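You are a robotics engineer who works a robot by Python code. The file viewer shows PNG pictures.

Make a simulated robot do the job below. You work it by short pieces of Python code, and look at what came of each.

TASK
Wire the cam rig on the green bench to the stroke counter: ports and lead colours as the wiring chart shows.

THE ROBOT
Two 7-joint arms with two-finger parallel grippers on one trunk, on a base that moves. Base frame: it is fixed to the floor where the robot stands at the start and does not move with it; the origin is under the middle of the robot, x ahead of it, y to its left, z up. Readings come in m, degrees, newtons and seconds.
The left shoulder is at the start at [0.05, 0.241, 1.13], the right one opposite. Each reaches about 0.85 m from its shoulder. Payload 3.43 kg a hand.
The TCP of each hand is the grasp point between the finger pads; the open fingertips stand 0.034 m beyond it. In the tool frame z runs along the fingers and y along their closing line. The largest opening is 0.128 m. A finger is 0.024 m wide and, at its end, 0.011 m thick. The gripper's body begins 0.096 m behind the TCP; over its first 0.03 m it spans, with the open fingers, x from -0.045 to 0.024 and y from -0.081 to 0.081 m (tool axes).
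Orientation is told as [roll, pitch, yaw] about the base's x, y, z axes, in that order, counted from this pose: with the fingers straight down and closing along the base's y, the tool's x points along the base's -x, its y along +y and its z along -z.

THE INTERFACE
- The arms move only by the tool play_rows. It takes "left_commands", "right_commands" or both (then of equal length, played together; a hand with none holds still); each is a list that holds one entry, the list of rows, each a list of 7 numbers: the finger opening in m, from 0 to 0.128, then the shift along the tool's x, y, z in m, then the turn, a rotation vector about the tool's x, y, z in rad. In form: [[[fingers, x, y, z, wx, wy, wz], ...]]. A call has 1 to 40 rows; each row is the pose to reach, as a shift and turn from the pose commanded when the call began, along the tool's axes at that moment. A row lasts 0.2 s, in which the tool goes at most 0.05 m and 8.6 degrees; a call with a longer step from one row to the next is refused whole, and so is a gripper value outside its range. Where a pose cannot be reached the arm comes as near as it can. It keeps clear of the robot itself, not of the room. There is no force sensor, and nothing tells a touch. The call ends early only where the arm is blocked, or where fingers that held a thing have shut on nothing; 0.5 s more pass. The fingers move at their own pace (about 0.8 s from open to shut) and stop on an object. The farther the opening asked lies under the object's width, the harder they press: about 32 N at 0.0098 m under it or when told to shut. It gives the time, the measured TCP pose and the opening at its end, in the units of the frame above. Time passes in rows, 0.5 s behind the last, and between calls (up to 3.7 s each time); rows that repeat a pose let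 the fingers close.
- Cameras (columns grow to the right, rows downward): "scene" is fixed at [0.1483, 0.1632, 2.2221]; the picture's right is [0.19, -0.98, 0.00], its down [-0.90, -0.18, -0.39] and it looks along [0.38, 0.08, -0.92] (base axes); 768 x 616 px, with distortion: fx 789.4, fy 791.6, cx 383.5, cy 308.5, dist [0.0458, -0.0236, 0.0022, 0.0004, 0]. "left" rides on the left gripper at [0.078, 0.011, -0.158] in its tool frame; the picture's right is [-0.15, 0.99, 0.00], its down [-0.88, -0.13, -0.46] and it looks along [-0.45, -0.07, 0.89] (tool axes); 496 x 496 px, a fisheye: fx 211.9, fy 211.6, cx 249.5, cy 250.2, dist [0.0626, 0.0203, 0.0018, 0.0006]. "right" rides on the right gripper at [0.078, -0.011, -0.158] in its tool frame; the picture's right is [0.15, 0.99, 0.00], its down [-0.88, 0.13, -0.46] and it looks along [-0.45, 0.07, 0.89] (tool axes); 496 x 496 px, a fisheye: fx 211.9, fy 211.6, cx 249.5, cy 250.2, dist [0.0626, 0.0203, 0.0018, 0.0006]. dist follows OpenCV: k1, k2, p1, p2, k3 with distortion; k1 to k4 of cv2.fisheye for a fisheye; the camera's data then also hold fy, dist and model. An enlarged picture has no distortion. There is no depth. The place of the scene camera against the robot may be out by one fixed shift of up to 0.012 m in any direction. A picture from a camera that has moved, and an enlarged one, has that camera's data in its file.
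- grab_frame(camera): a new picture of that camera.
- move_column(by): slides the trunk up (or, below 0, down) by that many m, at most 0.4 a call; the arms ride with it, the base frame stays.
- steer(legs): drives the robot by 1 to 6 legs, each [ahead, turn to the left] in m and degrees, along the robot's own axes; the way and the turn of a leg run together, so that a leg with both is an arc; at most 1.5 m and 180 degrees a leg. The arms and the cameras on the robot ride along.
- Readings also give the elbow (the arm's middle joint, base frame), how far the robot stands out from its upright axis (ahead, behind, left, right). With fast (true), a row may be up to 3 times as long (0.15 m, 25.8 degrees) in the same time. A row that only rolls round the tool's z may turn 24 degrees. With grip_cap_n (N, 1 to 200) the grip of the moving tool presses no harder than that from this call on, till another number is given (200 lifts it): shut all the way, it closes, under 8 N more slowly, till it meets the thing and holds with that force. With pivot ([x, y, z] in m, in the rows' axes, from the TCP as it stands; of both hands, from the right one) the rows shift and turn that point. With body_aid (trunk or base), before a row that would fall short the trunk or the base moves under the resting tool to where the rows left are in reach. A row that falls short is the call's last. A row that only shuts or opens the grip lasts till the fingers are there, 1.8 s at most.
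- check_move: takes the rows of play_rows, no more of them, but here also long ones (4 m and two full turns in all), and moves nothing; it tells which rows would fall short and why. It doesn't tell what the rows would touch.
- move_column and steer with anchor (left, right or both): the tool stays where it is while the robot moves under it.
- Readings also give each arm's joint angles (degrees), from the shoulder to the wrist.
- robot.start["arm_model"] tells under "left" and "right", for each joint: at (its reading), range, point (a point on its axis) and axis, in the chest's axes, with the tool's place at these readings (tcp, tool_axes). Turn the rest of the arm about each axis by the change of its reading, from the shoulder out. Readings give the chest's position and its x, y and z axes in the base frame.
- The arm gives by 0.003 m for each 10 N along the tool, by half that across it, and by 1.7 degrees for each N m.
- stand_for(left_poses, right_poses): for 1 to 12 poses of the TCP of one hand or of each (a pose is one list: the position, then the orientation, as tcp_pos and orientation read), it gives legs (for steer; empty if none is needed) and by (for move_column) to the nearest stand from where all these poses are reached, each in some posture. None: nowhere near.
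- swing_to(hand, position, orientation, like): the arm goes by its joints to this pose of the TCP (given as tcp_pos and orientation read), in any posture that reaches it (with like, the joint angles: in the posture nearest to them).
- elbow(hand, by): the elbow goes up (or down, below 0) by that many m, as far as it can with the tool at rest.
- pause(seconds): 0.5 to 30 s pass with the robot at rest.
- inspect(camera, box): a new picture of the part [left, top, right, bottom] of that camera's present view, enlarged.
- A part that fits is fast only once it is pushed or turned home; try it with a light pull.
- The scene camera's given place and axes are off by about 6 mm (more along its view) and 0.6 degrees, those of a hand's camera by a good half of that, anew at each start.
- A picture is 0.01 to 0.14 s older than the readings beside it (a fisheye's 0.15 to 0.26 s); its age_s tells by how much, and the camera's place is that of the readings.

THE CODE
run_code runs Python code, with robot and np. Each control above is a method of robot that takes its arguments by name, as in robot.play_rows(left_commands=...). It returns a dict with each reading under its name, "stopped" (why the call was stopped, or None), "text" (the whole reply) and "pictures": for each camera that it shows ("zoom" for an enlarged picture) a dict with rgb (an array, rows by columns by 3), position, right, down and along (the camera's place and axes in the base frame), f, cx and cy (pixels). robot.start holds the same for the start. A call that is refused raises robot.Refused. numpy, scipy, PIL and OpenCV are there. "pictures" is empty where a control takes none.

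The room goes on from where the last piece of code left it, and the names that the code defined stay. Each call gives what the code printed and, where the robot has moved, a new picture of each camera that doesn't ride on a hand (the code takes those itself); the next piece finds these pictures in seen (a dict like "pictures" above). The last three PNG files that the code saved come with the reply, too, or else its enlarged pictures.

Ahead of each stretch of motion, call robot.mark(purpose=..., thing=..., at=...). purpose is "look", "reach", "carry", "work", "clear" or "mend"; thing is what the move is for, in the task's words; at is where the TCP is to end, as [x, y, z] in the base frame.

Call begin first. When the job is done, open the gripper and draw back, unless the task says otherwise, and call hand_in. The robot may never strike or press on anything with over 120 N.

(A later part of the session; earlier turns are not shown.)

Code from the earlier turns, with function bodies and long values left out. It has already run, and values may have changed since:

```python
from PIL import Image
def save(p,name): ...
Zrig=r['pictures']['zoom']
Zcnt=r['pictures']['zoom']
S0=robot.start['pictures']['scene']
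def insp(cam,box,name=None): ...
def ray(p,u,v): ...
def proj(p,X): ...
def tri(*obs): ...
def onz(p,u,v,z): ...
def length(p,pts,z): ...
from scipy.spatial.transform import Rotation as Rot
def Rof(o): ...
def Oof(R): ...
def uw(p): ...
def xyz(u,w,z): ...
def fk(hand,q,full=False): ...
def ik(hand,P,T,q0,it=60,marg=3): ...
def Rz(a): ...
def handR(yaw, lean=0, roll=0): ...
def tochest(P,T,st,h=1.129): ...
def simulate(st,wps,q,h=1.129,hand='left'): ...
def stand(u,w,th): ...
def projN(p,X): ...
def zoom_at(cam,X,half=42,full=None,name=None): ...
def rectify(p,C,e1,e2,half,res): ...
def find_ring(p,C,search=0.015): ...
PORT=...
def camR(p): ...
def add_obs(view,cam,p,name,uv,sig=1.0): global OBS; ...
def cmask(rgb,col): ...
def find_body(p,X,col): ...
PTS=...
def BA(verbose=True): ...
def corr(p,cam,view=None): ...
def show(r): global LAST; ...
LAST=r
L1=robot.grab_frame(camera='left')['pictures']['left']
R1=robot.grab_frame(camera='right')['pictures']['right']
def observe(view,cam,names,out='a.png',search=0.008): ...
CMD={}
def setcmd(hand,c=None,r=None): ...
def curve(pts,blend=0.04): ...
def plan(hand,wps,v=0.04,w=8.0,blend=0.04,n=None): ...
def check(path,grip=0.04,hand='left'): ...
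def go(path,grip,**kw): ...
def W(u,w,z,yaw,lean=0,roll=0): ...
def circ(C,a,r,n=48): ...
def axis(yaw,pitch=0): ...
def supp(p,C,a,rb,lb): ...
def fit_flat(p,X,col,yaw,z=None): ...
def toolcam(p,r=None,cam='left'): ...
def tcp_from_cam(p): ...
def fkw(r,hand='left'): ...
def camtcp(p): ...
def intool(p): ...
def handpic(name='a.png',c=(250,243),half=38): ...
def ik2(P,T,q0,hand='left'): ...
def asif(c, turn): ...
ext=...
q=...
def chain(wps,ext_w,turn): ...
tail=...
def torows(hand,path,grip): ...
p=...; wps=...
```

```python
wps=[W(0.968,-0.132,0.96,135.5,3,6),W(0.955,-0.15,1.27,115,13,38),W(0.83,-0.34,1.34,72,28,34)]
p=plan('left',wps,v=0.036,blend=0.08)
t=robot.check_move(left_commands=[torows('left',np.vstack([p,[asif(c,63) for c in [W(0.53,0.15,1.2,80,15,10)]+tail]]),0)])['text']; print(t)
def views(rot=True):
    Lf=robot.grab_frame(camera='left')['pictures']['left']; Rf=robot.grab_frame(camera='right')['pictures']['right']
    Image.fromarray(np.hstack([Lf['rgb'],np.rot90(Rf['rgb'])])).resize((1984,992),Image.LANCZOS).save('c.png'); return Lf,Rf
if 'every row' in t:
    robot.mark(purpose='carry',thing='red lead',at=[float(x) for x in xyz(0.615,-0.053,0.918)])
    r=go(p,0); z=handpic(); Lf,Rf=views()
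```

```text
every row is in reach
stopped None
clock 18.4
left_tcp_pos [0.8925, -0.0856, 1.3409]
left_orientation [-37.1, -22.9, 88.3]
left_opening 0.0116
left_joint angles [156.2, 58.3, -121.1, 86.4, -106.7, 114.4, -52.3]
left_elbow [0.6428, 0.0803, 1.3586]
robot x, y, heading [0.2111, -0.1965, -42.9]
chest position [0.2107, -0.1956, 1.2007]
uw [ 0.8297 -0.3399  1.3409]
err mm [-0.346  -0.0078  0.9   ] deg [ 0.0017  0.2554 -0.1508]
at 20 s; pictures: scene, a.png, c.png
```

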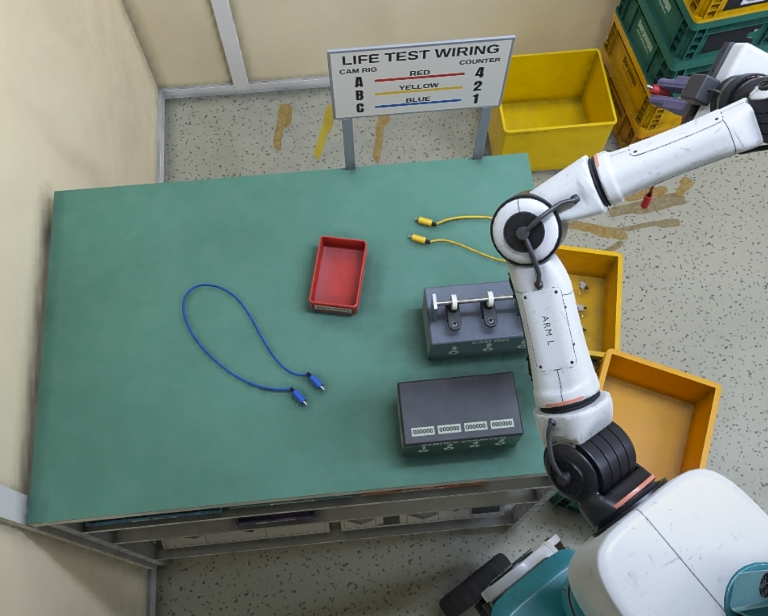

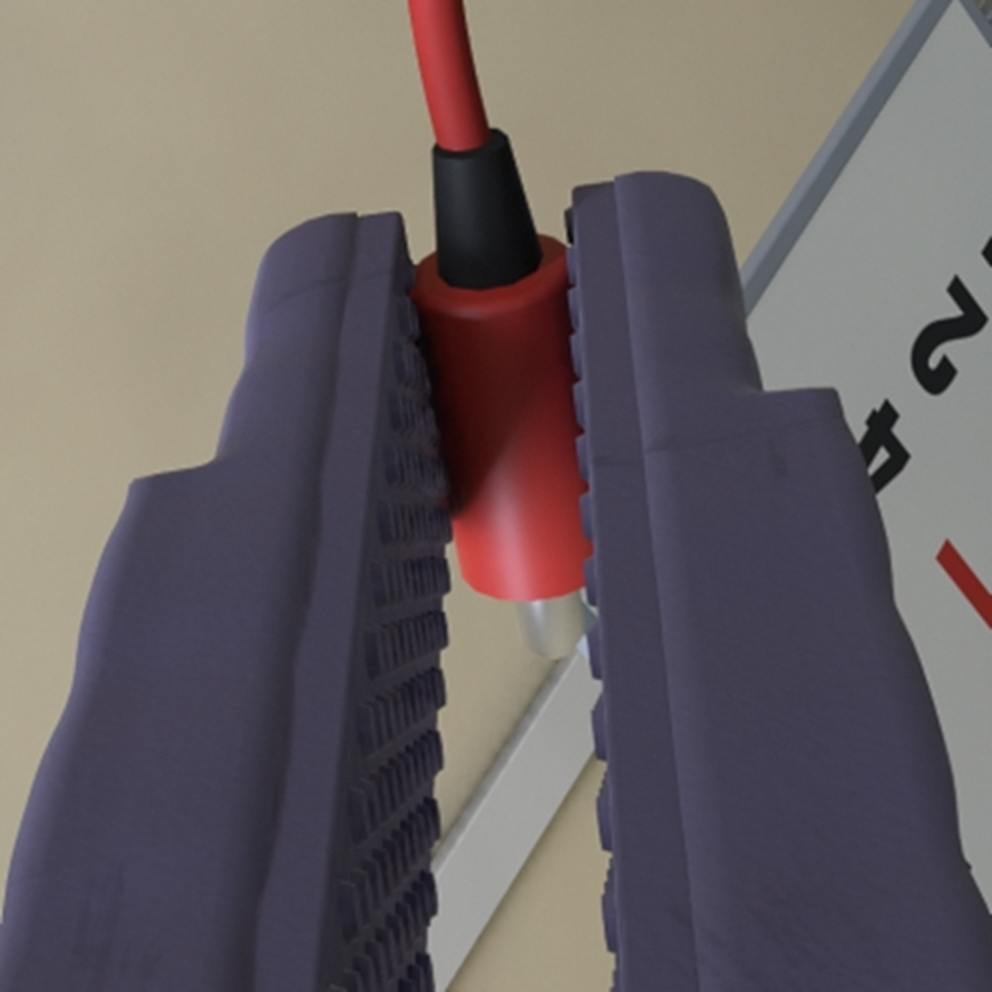

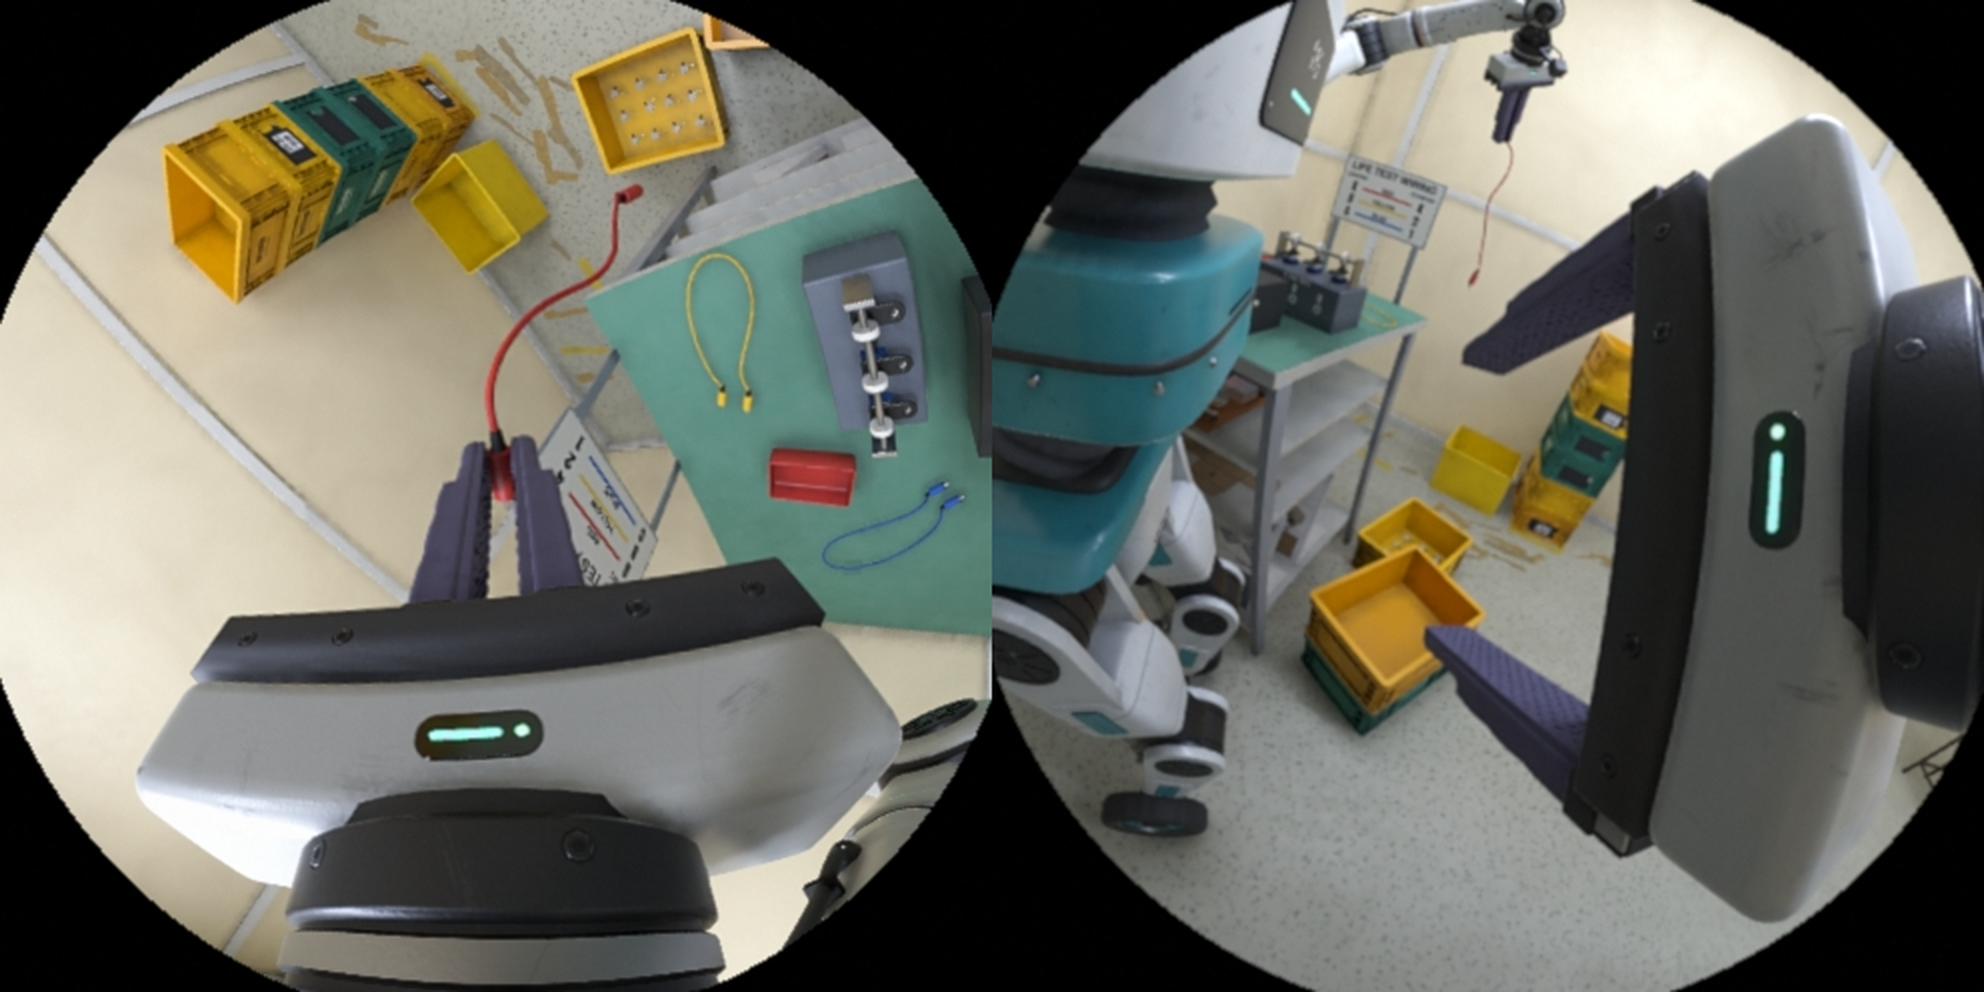

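```python
X,e=tri((corr(Lf,'left'),630/2,193/2),(corr(Rf,'right'),495-277/2,(1474-992)/2),(corr(S0,'scene'),646,201)); print(uw(X),e)
for uv in [(1275,125),(1185,315),(1220,385),(1205,450),(1070,545)]: print(uw(onz(R1,(uv[0]-992)/2,uv[1]/2,0)))
print(uw(tri((R1,(1030-992)/2,485/2),(L1,90/2,617/2))[0]))
```

```text
[ 0.8464 -0.3977  1.0294] [0.0094 0.0046 0.006 ]
[-0.597  -0.5376  0.    ]
[-0.5613 -1.23    0.    ]
[-0.3205 -1.3733  0.    ]
[-0.2726 -1.6491 -0.    ]
[-0.8344 -2.7214  0.    ]
[-0.6353 -1.8001  0.4982]
at 20 s; pictures: none, as the robot has not moved
```

```python
def turn(a,d=0.0):
    b0=np.array(LAST['robot x, y, heading'])
    r=robot.steer(legs=[[d,a]]); show(r); b1=np.array(r['robot x, y, heading'])
    for h in ('left','right'):
        c=CMD[h].copy(); c[:3]=np.r_[b1[:2],0]+Rz(b1[2]-b0[2])@(c[:3]-np.r_[b0[:2],0]); c[3]+=b1[2]-b0[2]; CMD[h]=c
        print(h,'err',(np.array(r[h+'_tcp_pos'])-c[:3])*1000,np.degrees(Rot.from_matrix(Rof(r[h+'_orientation'])@handR(*c[3:]).T).as_rotvec()))
    return r
r=turn(63); Lf,Rf=views()
```

```text
stopped None
clock 23.1
left_tcp_pos [0.4213, 0.4634, 1.3404]
left_orientation [-37.3, -23.0, 152.0]
left_opening 0.0116
left_joint angles [156.1, 58.2, -121.2, 86.6, -107.0, 114.6, -51.9]
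left_elbow [0.1617, 0.3169, 1.3581]
robot x, y, heading [0.2089, -0.1948, 20.4]
chest position [0.2097, -0.195, 1.2009]
uw [0.5373 0.3219 1.3404]
left err [ 5.1604 -0.6853  0.4   ] [-0.0182  0.117   0.1714]
right err [ 4.2166 -1.3434  0.    ] [-0.1046  0.2812  0.    ]
at 24 s; pictures: scene, c.png
```

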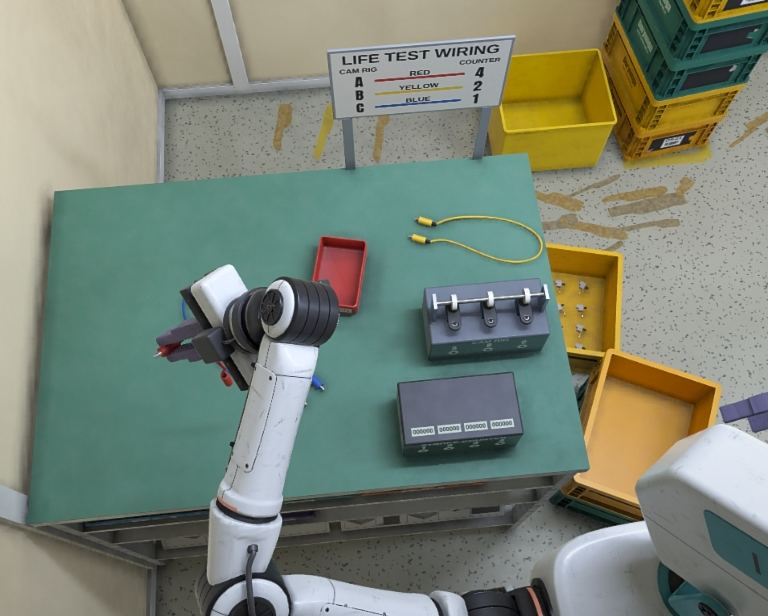

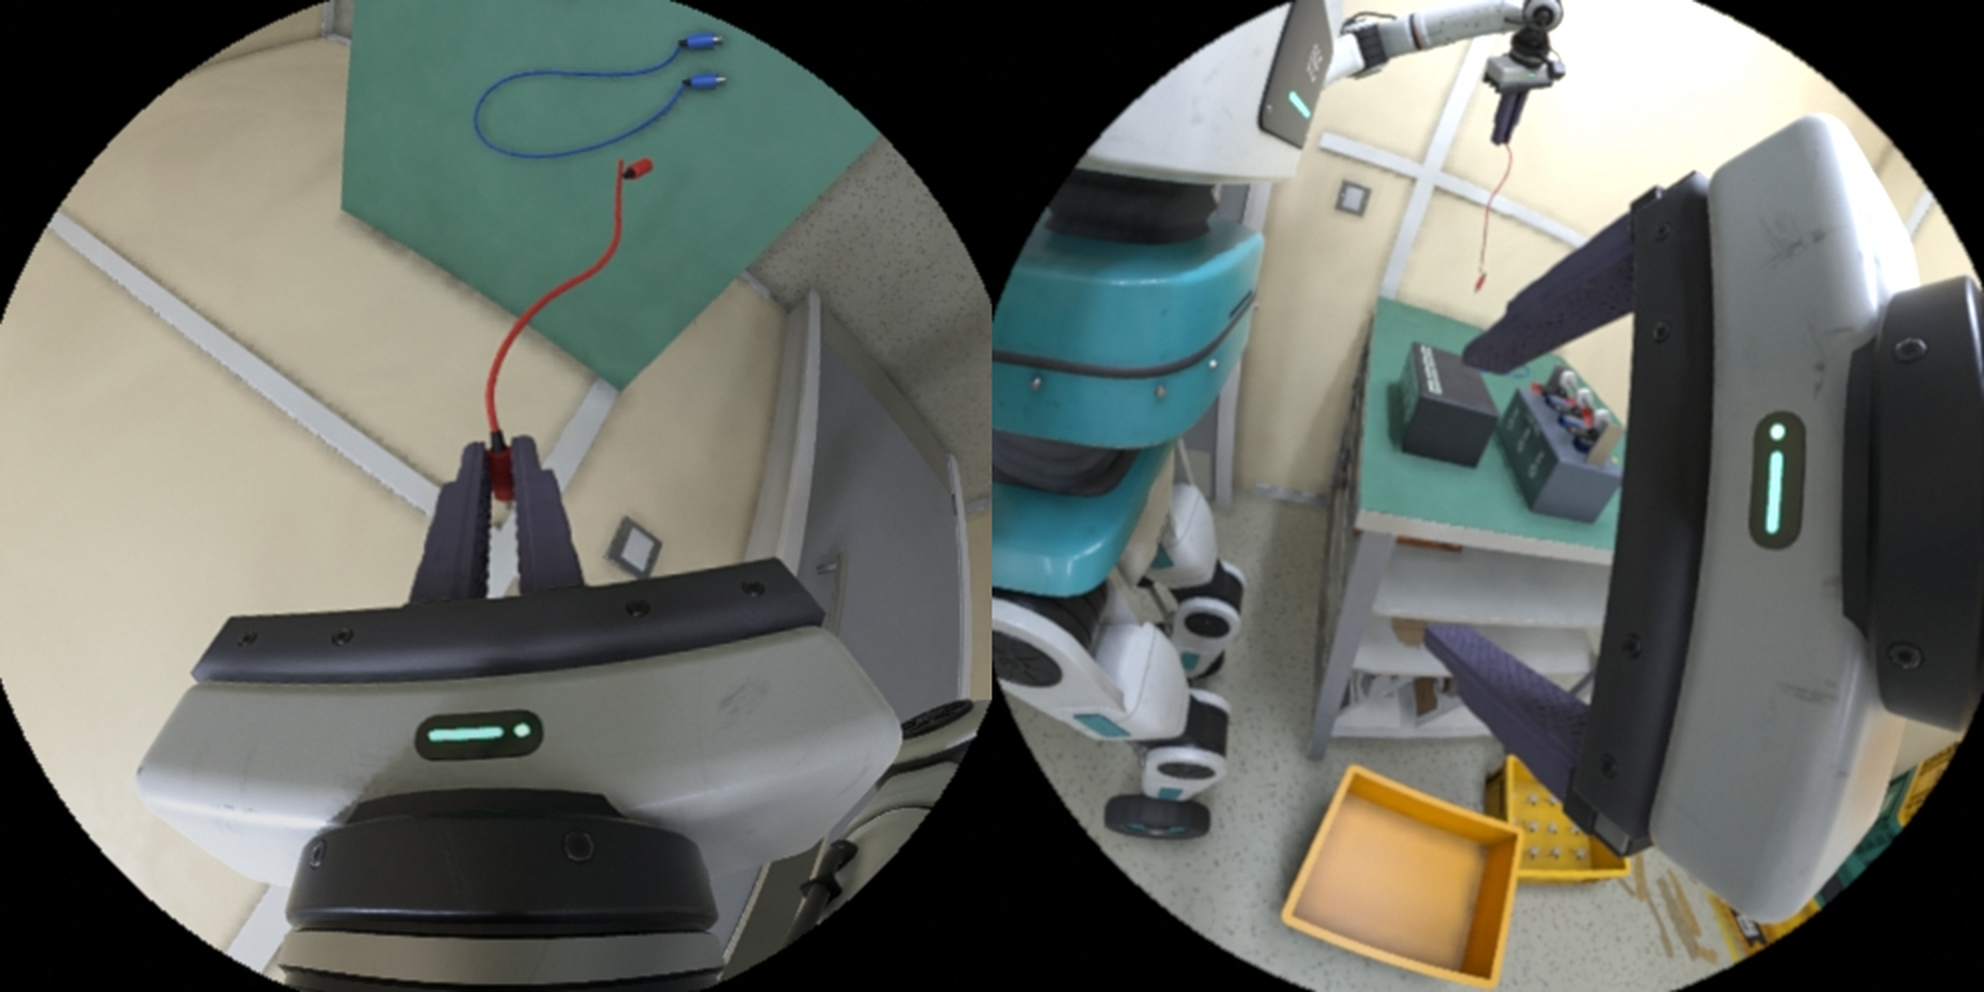

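```python
CMD['left'][:3]+=[0.005,-0.001,0]; CMD['right'][:3]+=[0.0045,-0.001,0]
X,e=tri((corr(Lf,'left'),640/2,168/2),(corr(Rf,'right'),495-283/2,(1480-992)/2),(corr(S0,'scene'),226,378)); print(uw(X),e)
_,zsR=observe('R3','right',list('ABC1234'),'a.png',0.012)
observe('L3','left',['b1','b2'],None)
BA()
Image.fromarray(np.hstack([np.rot90(zsR['B']['rgb']),np.rot90(zsR['3']['rgb'])])).resize((1984,992),Image.LANCZOS).save('b.png')
sc=corr(Zcnt,'scene')
for zt in (0.937,):
    print([uw(onz(sc,*uv,zt)) for uv in [(70,464),(37,141),(631,86)]])
print([uw(onz(corr(Zrig,'scene'),*uv,0.937)) for uv in [(112,433),(718,378),(73,143),(665,91)]])
```

```text
[0.6015 0.3122 1.0214] [0.0162 0.0148 0.0167]
R3 A [2.7109 3.2614] 0.91 1323.6
R3 B [2.609  3.6903] 0.92 1333.6
R3 C [3.1692 4.6294] 0.91 1341.6
R3 1 [2.8348 2.6435] 0.77 1221.7
R3 2 [3.179  2.8118] 0.78 1240.5
R3 3 [3.381  3.0153] 0.8 1258.0
R3 4 [3.3113 3.4425] 0.82 1272.4
L3 b1 [-0.2216  1.8127] 1.0 280.2
L3 b2 [-0.0983  2.0998] 1.0 279.4
cost 15.360799091772002 nobs 51 maxres 1.0057348333161833 ('S', '2')
scene [ 2.875   6.8707 -0.0111] [-0.0579 -0.2927  0.0485]
left [-0.4374  0.0982 -3.978 ] [-0.3703 -0.2643 -0.116 ]
right [ 2.1082 -2.0439  1.7193] [ 0.3364 -0.0731  0.0483]
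L2 [-0.0432  0.0764 -0.3472] [-0.0564  0.0146 -0.0383]
R2 [ 0.0496  0.0045 -0.0147] [-0.001   0.028   0.0126]
R3 [-0.1597 -0.2993  0.161 ] [ 0.0737 -0.0564  0.0045]
L3 [-0.0154 -0.0453 -0.0515] [ 0.0247  0.0057 -0.0123]
dev [0.4793 0.0215 0.8887] 16.796863751131024 0.043944191593019245 sd [0.0006 0.0006 0.0013]
dev [ 0.6495 -0.0532  0.8884] 16.617445460391828 0.061894442936507296 sd [0.0006 0.0006 0.0013]
zp 0.8559077976107714 0.001430790147140071
b1 [0.5133 0.3944 0.8559] [0.6054 0.2292 0.8559]
b2 [0.5464 0.371  0.8559] [0.6303 0.1972 0.8559]
r1 [0.9934 0.1904 0.8559] [ 1.0061 -0.1048  0.8559]
r2 [0.9639 0.1616 0.856 ] [ 0.9695 -0.1239  0.856 ]
y1 [0.9083 0.2345 0.8558] [ 0.9373 -0.038   0.8558]
y2 [0.8674 0.2399 0.8559] [ 0.8997 -0.0211  0.8559]
[array([0.48  , 0.0553, 0.937 ]), array([0.5886, 0.0546, 0.937 ]), array([ 0.5881, -0.1438,  0.937 ])]
[array([ 0.6502, -0.012 ,  0.937 ]), array([ 0.6496, -0.2188,  0.937 ]), array([ 0.7583, -0.0115,  0.937 ]), array([ 0.7576, -0.2196,  0.937 ])]
at 30 s; pictures: b.png
```

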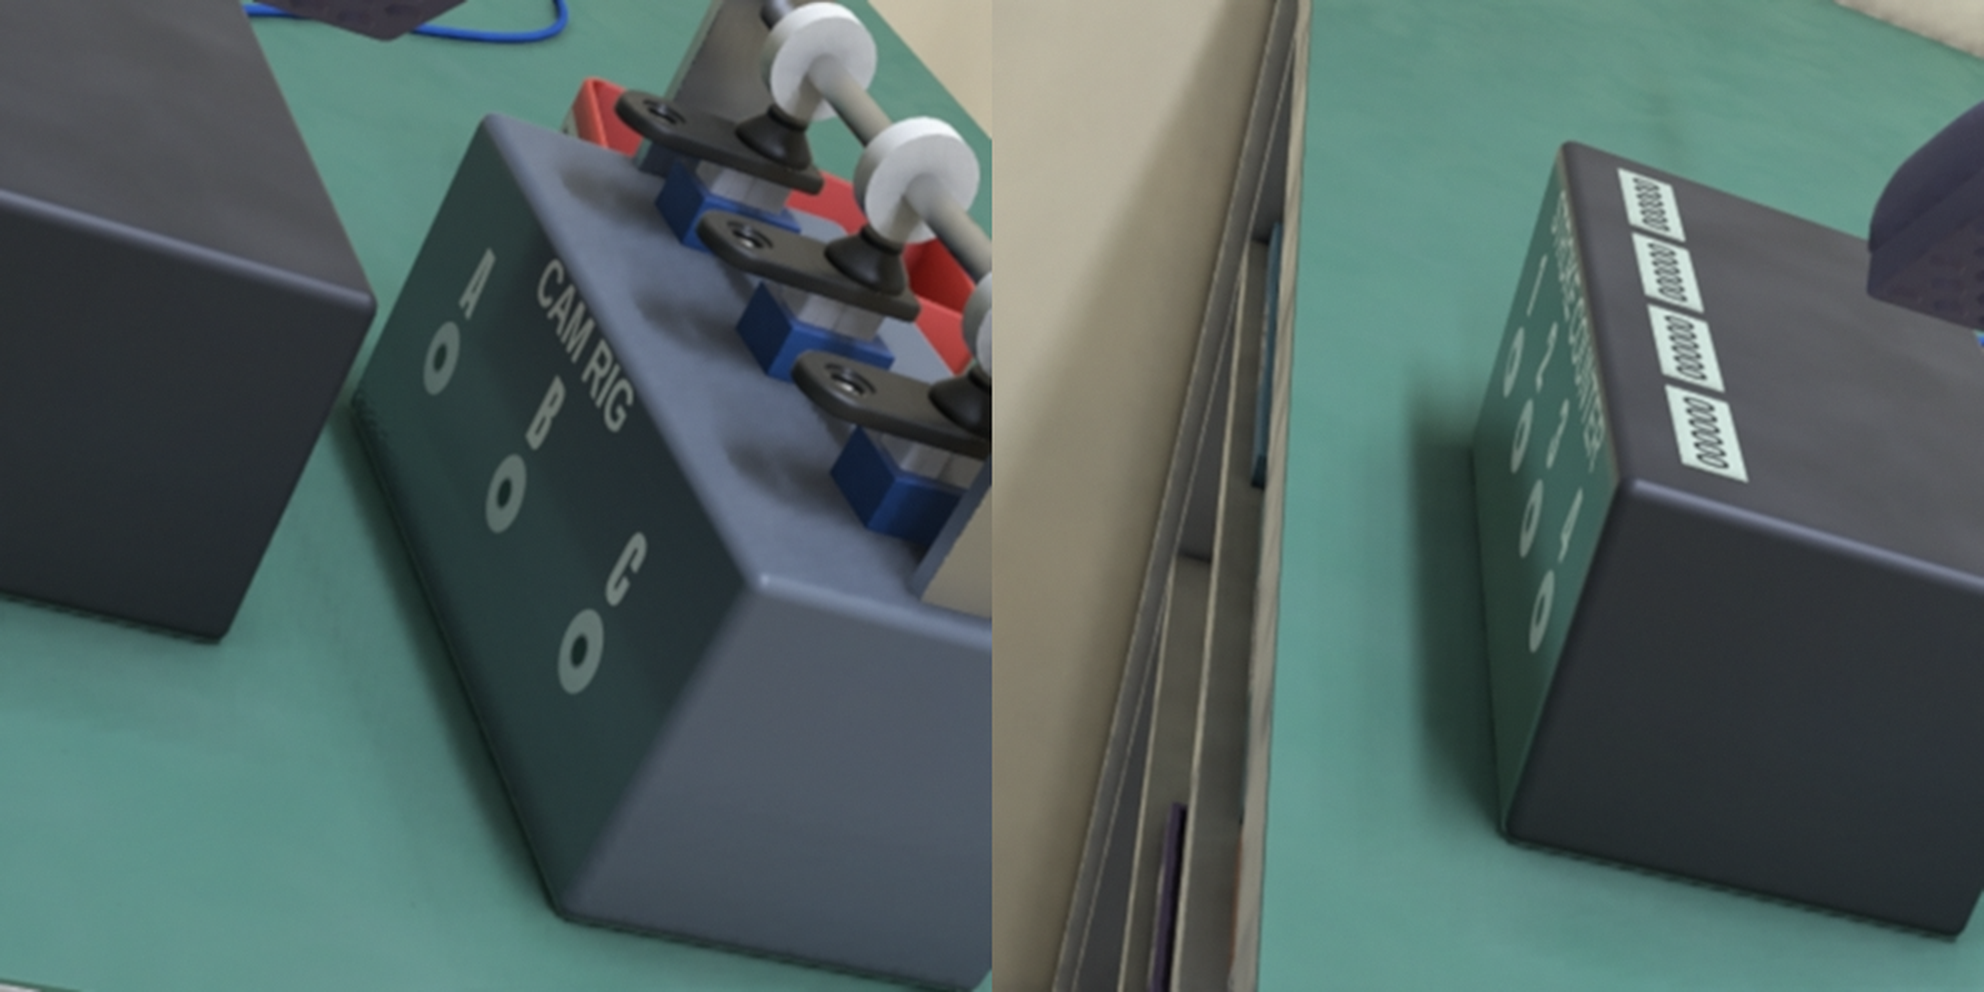

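```python
p=plan('left',[W(0.55,0.245,1.235,88,16,12),W(0.575,0.16,1.12,60,9,5),W(0.615,-0.053,1.02,16.6,3,0),W(0.617,-0.053,0.988,16.6,3,0)],v=0.028,w=7,blend=0.06)
t=robot.check_move(left_commands=[torows('left',p,0)])['text']; print(len(p),t)
def sidepic(X,half=30,name='b.png'):
    Rf=robot.grab_frame(camera='right')['pictures']['right']
    z=zoom_at('right',X,half,corr(Rf,'right'))
    if name: Image.fromarray(np.rot90(z['rgb'])).resize((992,992),Image.LANCZOS).save(name)
    return z
def sv(x,y): return (495-(y-0.5)/2,(x-0.5)/2)
def hv(x,y): return ((x-0.5)/2,(y-0.5)/2)
if 'every row' in t:
    r=go(p,0); z=handpic(); zr=sidepic(xyz(0.625,-0.053,0.92)); Lf,Rf=views()
```

```text
23 every row is in reach
stopped None
clock 35.8
left_tcp_pos [0.606, 0.1282, 0.9869]
left_orientation [-0.1, -2.9, 16.9]
left_opening 0.0116
left_joint angles [113.0, 34.3, -116.9, 98.3, -75.0, 72.9, -125.7]
left_elbow [0.3501, 0.2856, 1.2956]
robot x, y, heading [0.2089, -0.1948, 20.4]
chest position [0.2096, -0.1948, 1.2007]
uw [ 0.6172 -0.0524  0.9869]
err mm [ 0.0152  0.6053 -1.1   ] deg [-0.1245  0.067   0.2949]
at 36 s; pictures: scene, a.png, b.png, c.png
```

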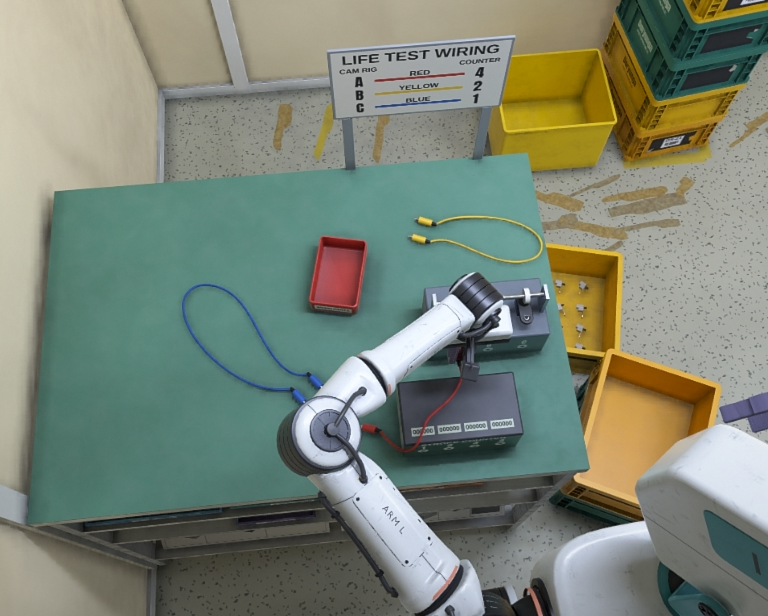

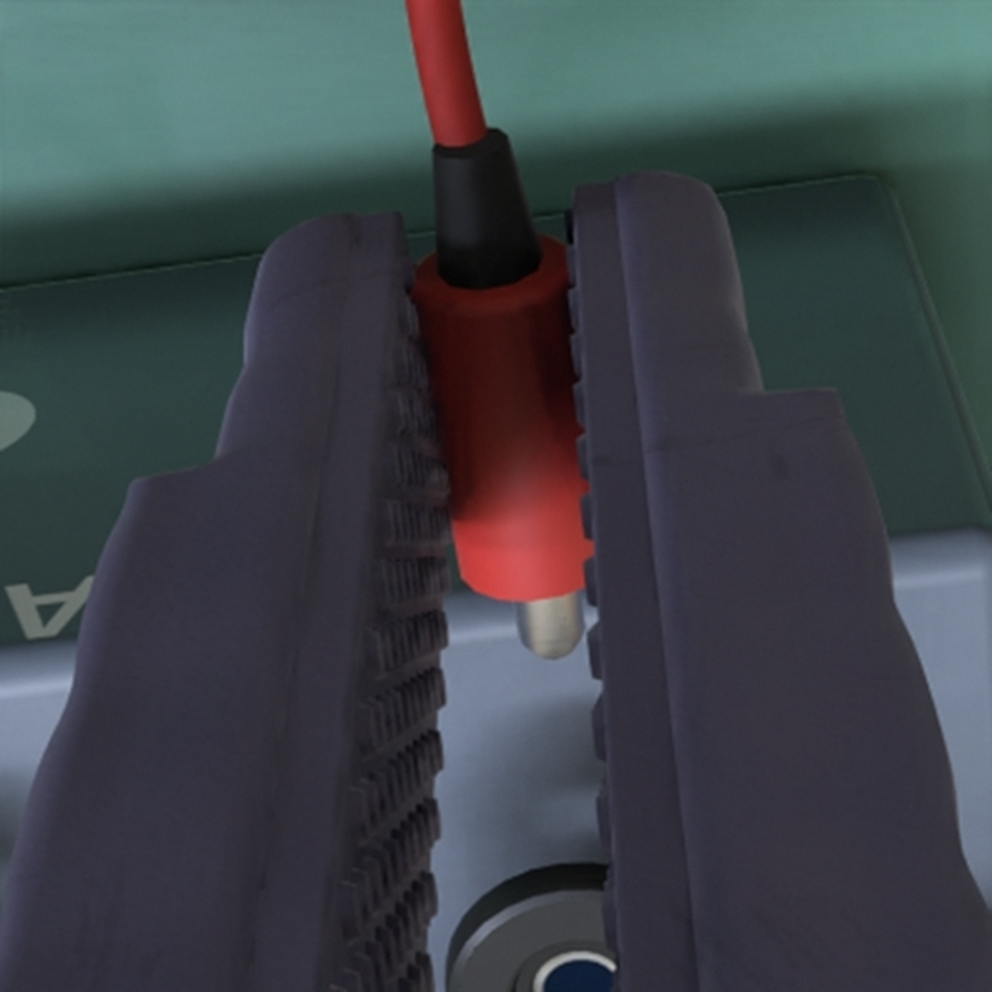

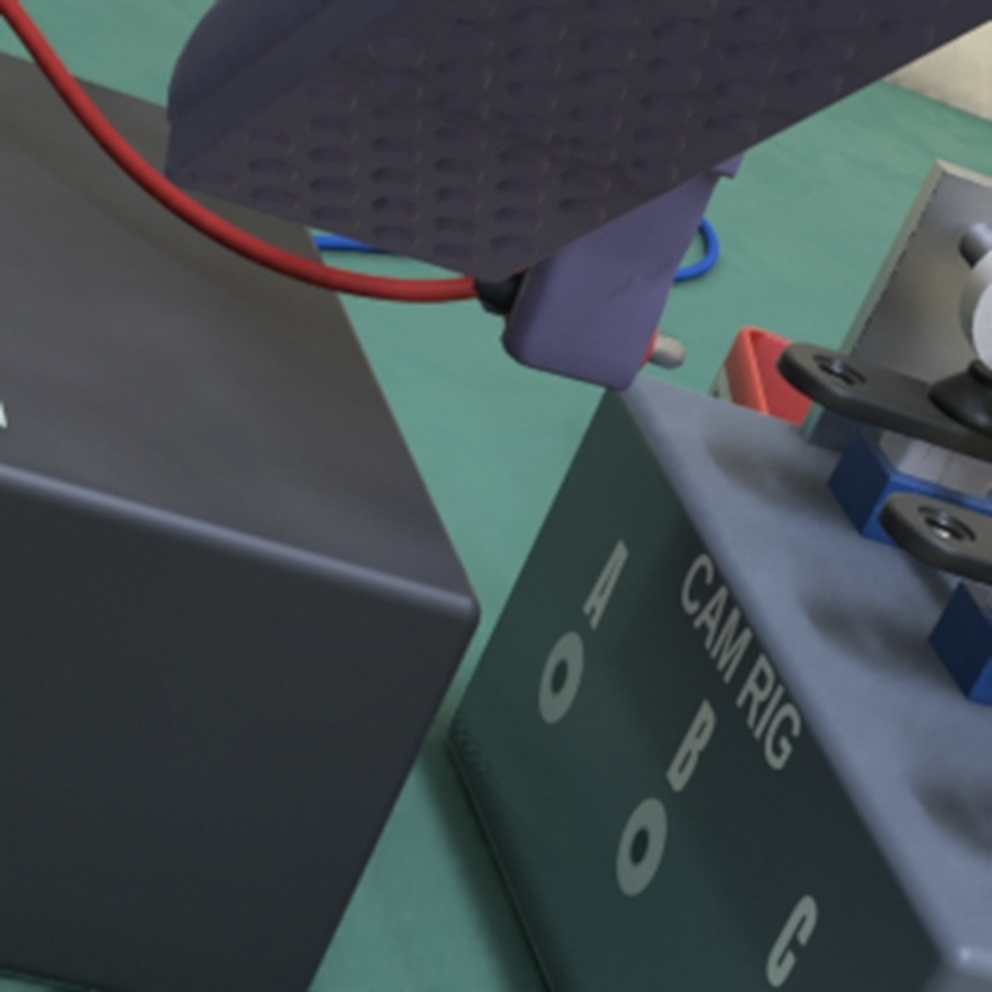

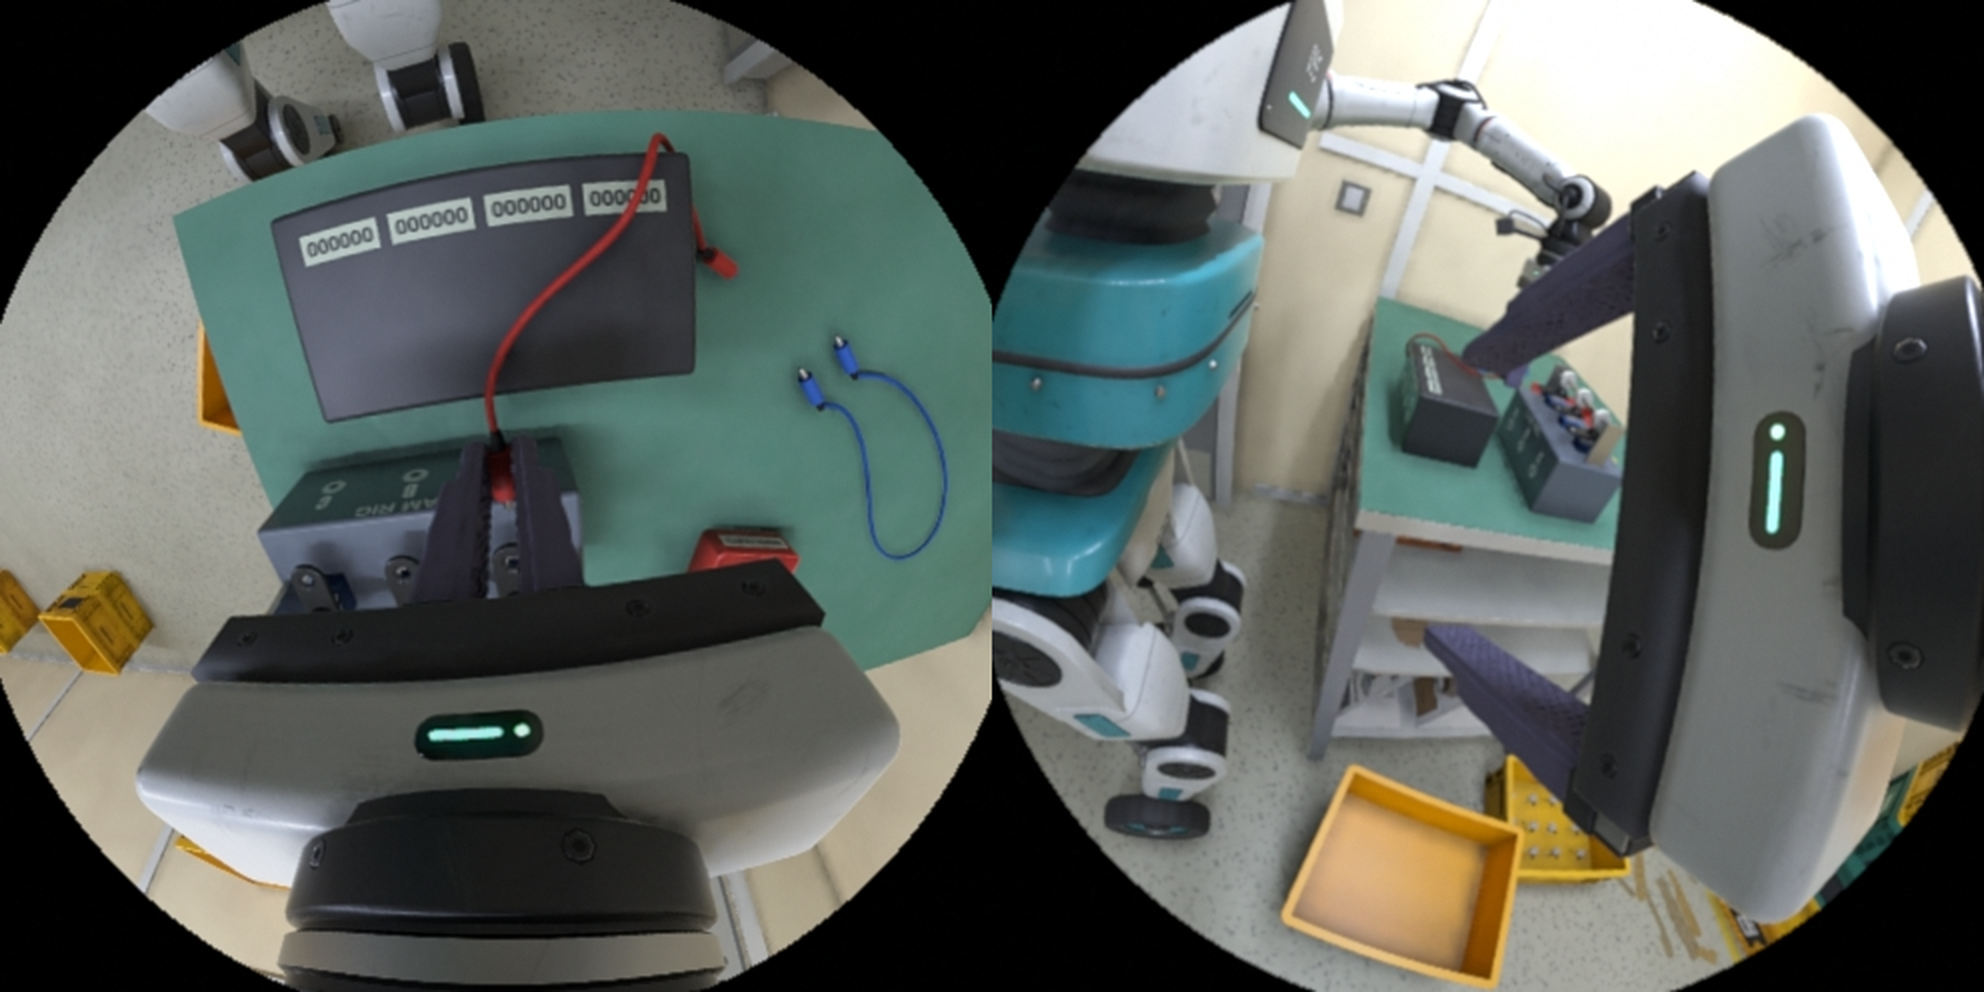

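```python
observe('L4','left',['B','C','b1','b2'],'a.png'); observe('R4','right',list('ABC'),None)
PTS['t4']=xyz(0.645,-0.053,0.958)
add_obs('L4','left',z,'t4',hv(553,650)); add_obs('R4','right',zr,'t4',sv(683,354))
BA()
def viewtcp(p,view):
    # tool pose from a bundle-adjusted hand picture
    q=corr(p,'left',view); t=intool(p); R=camR(q)@camR(t).T; return q['position']-R@t['position'],R
Pv,Rv=viewtcp(z,'L4'); print('tcp',uw(Pv),'bias',uw(Pv-CMD['left'][:3]),Oof(Rv)); print('tip in tool',Rv.T@(PTS['t4']-Pv))
print('expected',onz(intool(z),*hv(553,650),0.0295+0.023*np.sin(np.radians(3))),onz(intool(z),*hv(471,147),0.0295-0.023*np.sin(np.radians(3))))
print('back',uw(tri((corr(z,'left','L4'),*hv(471,147)),(corr(zr,'right','R4'),*sv(484,292)))[0]))
rc=corr(zr,'right','R4')
for c in ([-0.012,-0.0058-0.007,0.034],[0.012,-0.0058-0.007,0.034]):
    u,v=proj(rc,Pv+Rv@np.array(c)); print(2*v+.5,2*(495-u)+.5)
```

```text
L4 B [-2.3306 12.8949] 0.93 1304.2
L4 C [-2.1034 11.5178] 0.92 1184.2
L4 b1 [-4.8157  9.5253] 1.0 652.1
L4 b2 [-4.8436 10.2461] 1.0 765.0
R4 A [1.2223 2.3435] 0.91 1323.6
R4 B [1.307  2.5476] 0.92 1333.6
R4 C [1.5884 3.463 ] 0.91 1341.6
cost 19.850297921939273 nobs 60 maxres 1.0077838986064933 ('S', '2')
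scene [ 4.2332  6.7198 -0.7305] [-0.0354 -0.3335  0.1113]
left [-0.7024 -0.8058 -4.33  ] [-0.4044 -0.2369 -0.0969]
right [ 1.9586 -2.0925  1.5687] [ 0.3258 -0.0866  0.0919]
R3 [-0.1216 -0.2242  0.0884] [ 0.045  -0.0396 -0.0135]
L3 [-0.1052 -0.0602 -0.0222] [ 0.0188 -0.0173 -0.0422]
L4 [ 0.0902 -0.678  -0.2629] [ 0.1804  0.0737 -0.0426]
R4 [-0.0839 -0.2153  0.0403] [ 0.0644 -0.0268 -0.0027]
dev [0.4797 0.0213 0.8889] 16.750755340639778 0.04395460238384081 sd [0.0006 0.0006 0.0012]
dev [ 0.65   -0.0535  0.8887] 16.582243613156514 0.06190232314463288 sd [0.0005 0.0005 0.0011]
zp 0.8560769005680966 0.0013030725349689467
b1 [0.5141 0.3945 0.8561] [0.6062 0.2291 0.8561]
b2 [0.5472 0.3711 0.8561] [0.6311 0.197  0.8561]
r1 [0.9943 0.19   0.856 ] [ 1.0068 -0.1055  0.856 ]
r2 [0.9647 0.1612 0.8562] [ 0.9701 -0.1245  0.8562]
y1 [0.9091 0.2341 0.8559] [ 0.938  -0.0386  0.8559]
y2 [0.8682 0.2396 0.8561] [ 0.9004 -0.0216  0.8561]
t4 [0.6318 0.1365 0.9575] [ 0.6443 -0.0519  0.9575]
tcp [ 0.6182 -0.0514  0.9877] bias [ 0.0012  0.0016 -0.0003] [-0.0455 -2.7706 16.8657]
tip in tool [-0.0246 -0.0005  0.0314]
expected [-0.0242 -0.0004  0.0307] [ 0.0194 -0.0006  0.0283]
back [ 0.6018 -0.0524  0.957 ]
633.9474559684816 379.32835297165843
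515.2568493125322 347.90549757357894
at 36 s; pictures: a.png
```

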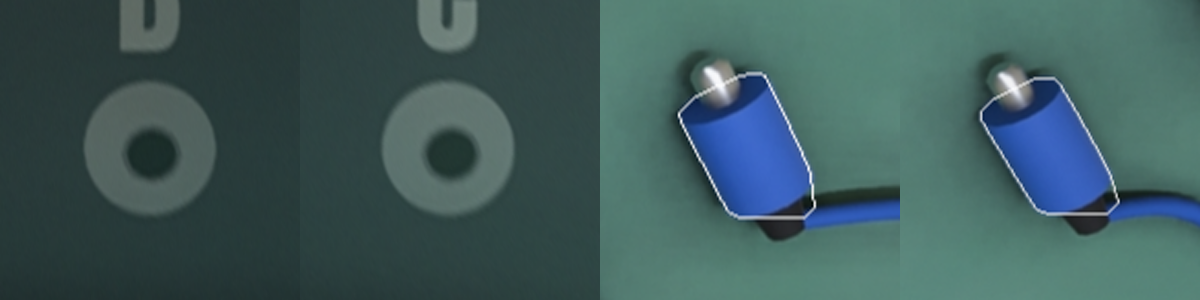

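```python
def shifted(du=0,dw=0,dz=0,c=None):
    c=(CMD['left'] if c is None else c).copy(); c[:3]+=xyz(du,dw,dz); return c
c=shifted(0.0012,-0.0016,-0.0688)
r=go(plan('left',[c],v=0.014),0); z=handpic(); zr=sidepic(PORT['A'],22); Lf,Rf=views()
```

```text
stopped None
clock 37.5
left_tcp_pos [0.6075, 0.1264, 0.9193]
left_orientation [-0.1, -2.7, 16.8]
left_opening 0.0116
left_joint angles [105.5, 32.9, -119.6, 97.7, -81.5, 66.3, -123.3]
left_elbow [0.3658, 0.2869, 1.2615]
robot x, y, heading [0.2088, -0.1948, 20.4]
chest position [0.2095, -0.1949, 1.2007]
uw [ 0.6181 -0.0546  0.9193]
err mm [-0.096  -0.0098  0.1   ] deg [-0.1819  0.2586  0.195 ]
at 37 s; pictures: scene, a.png, b.png, c.png
```

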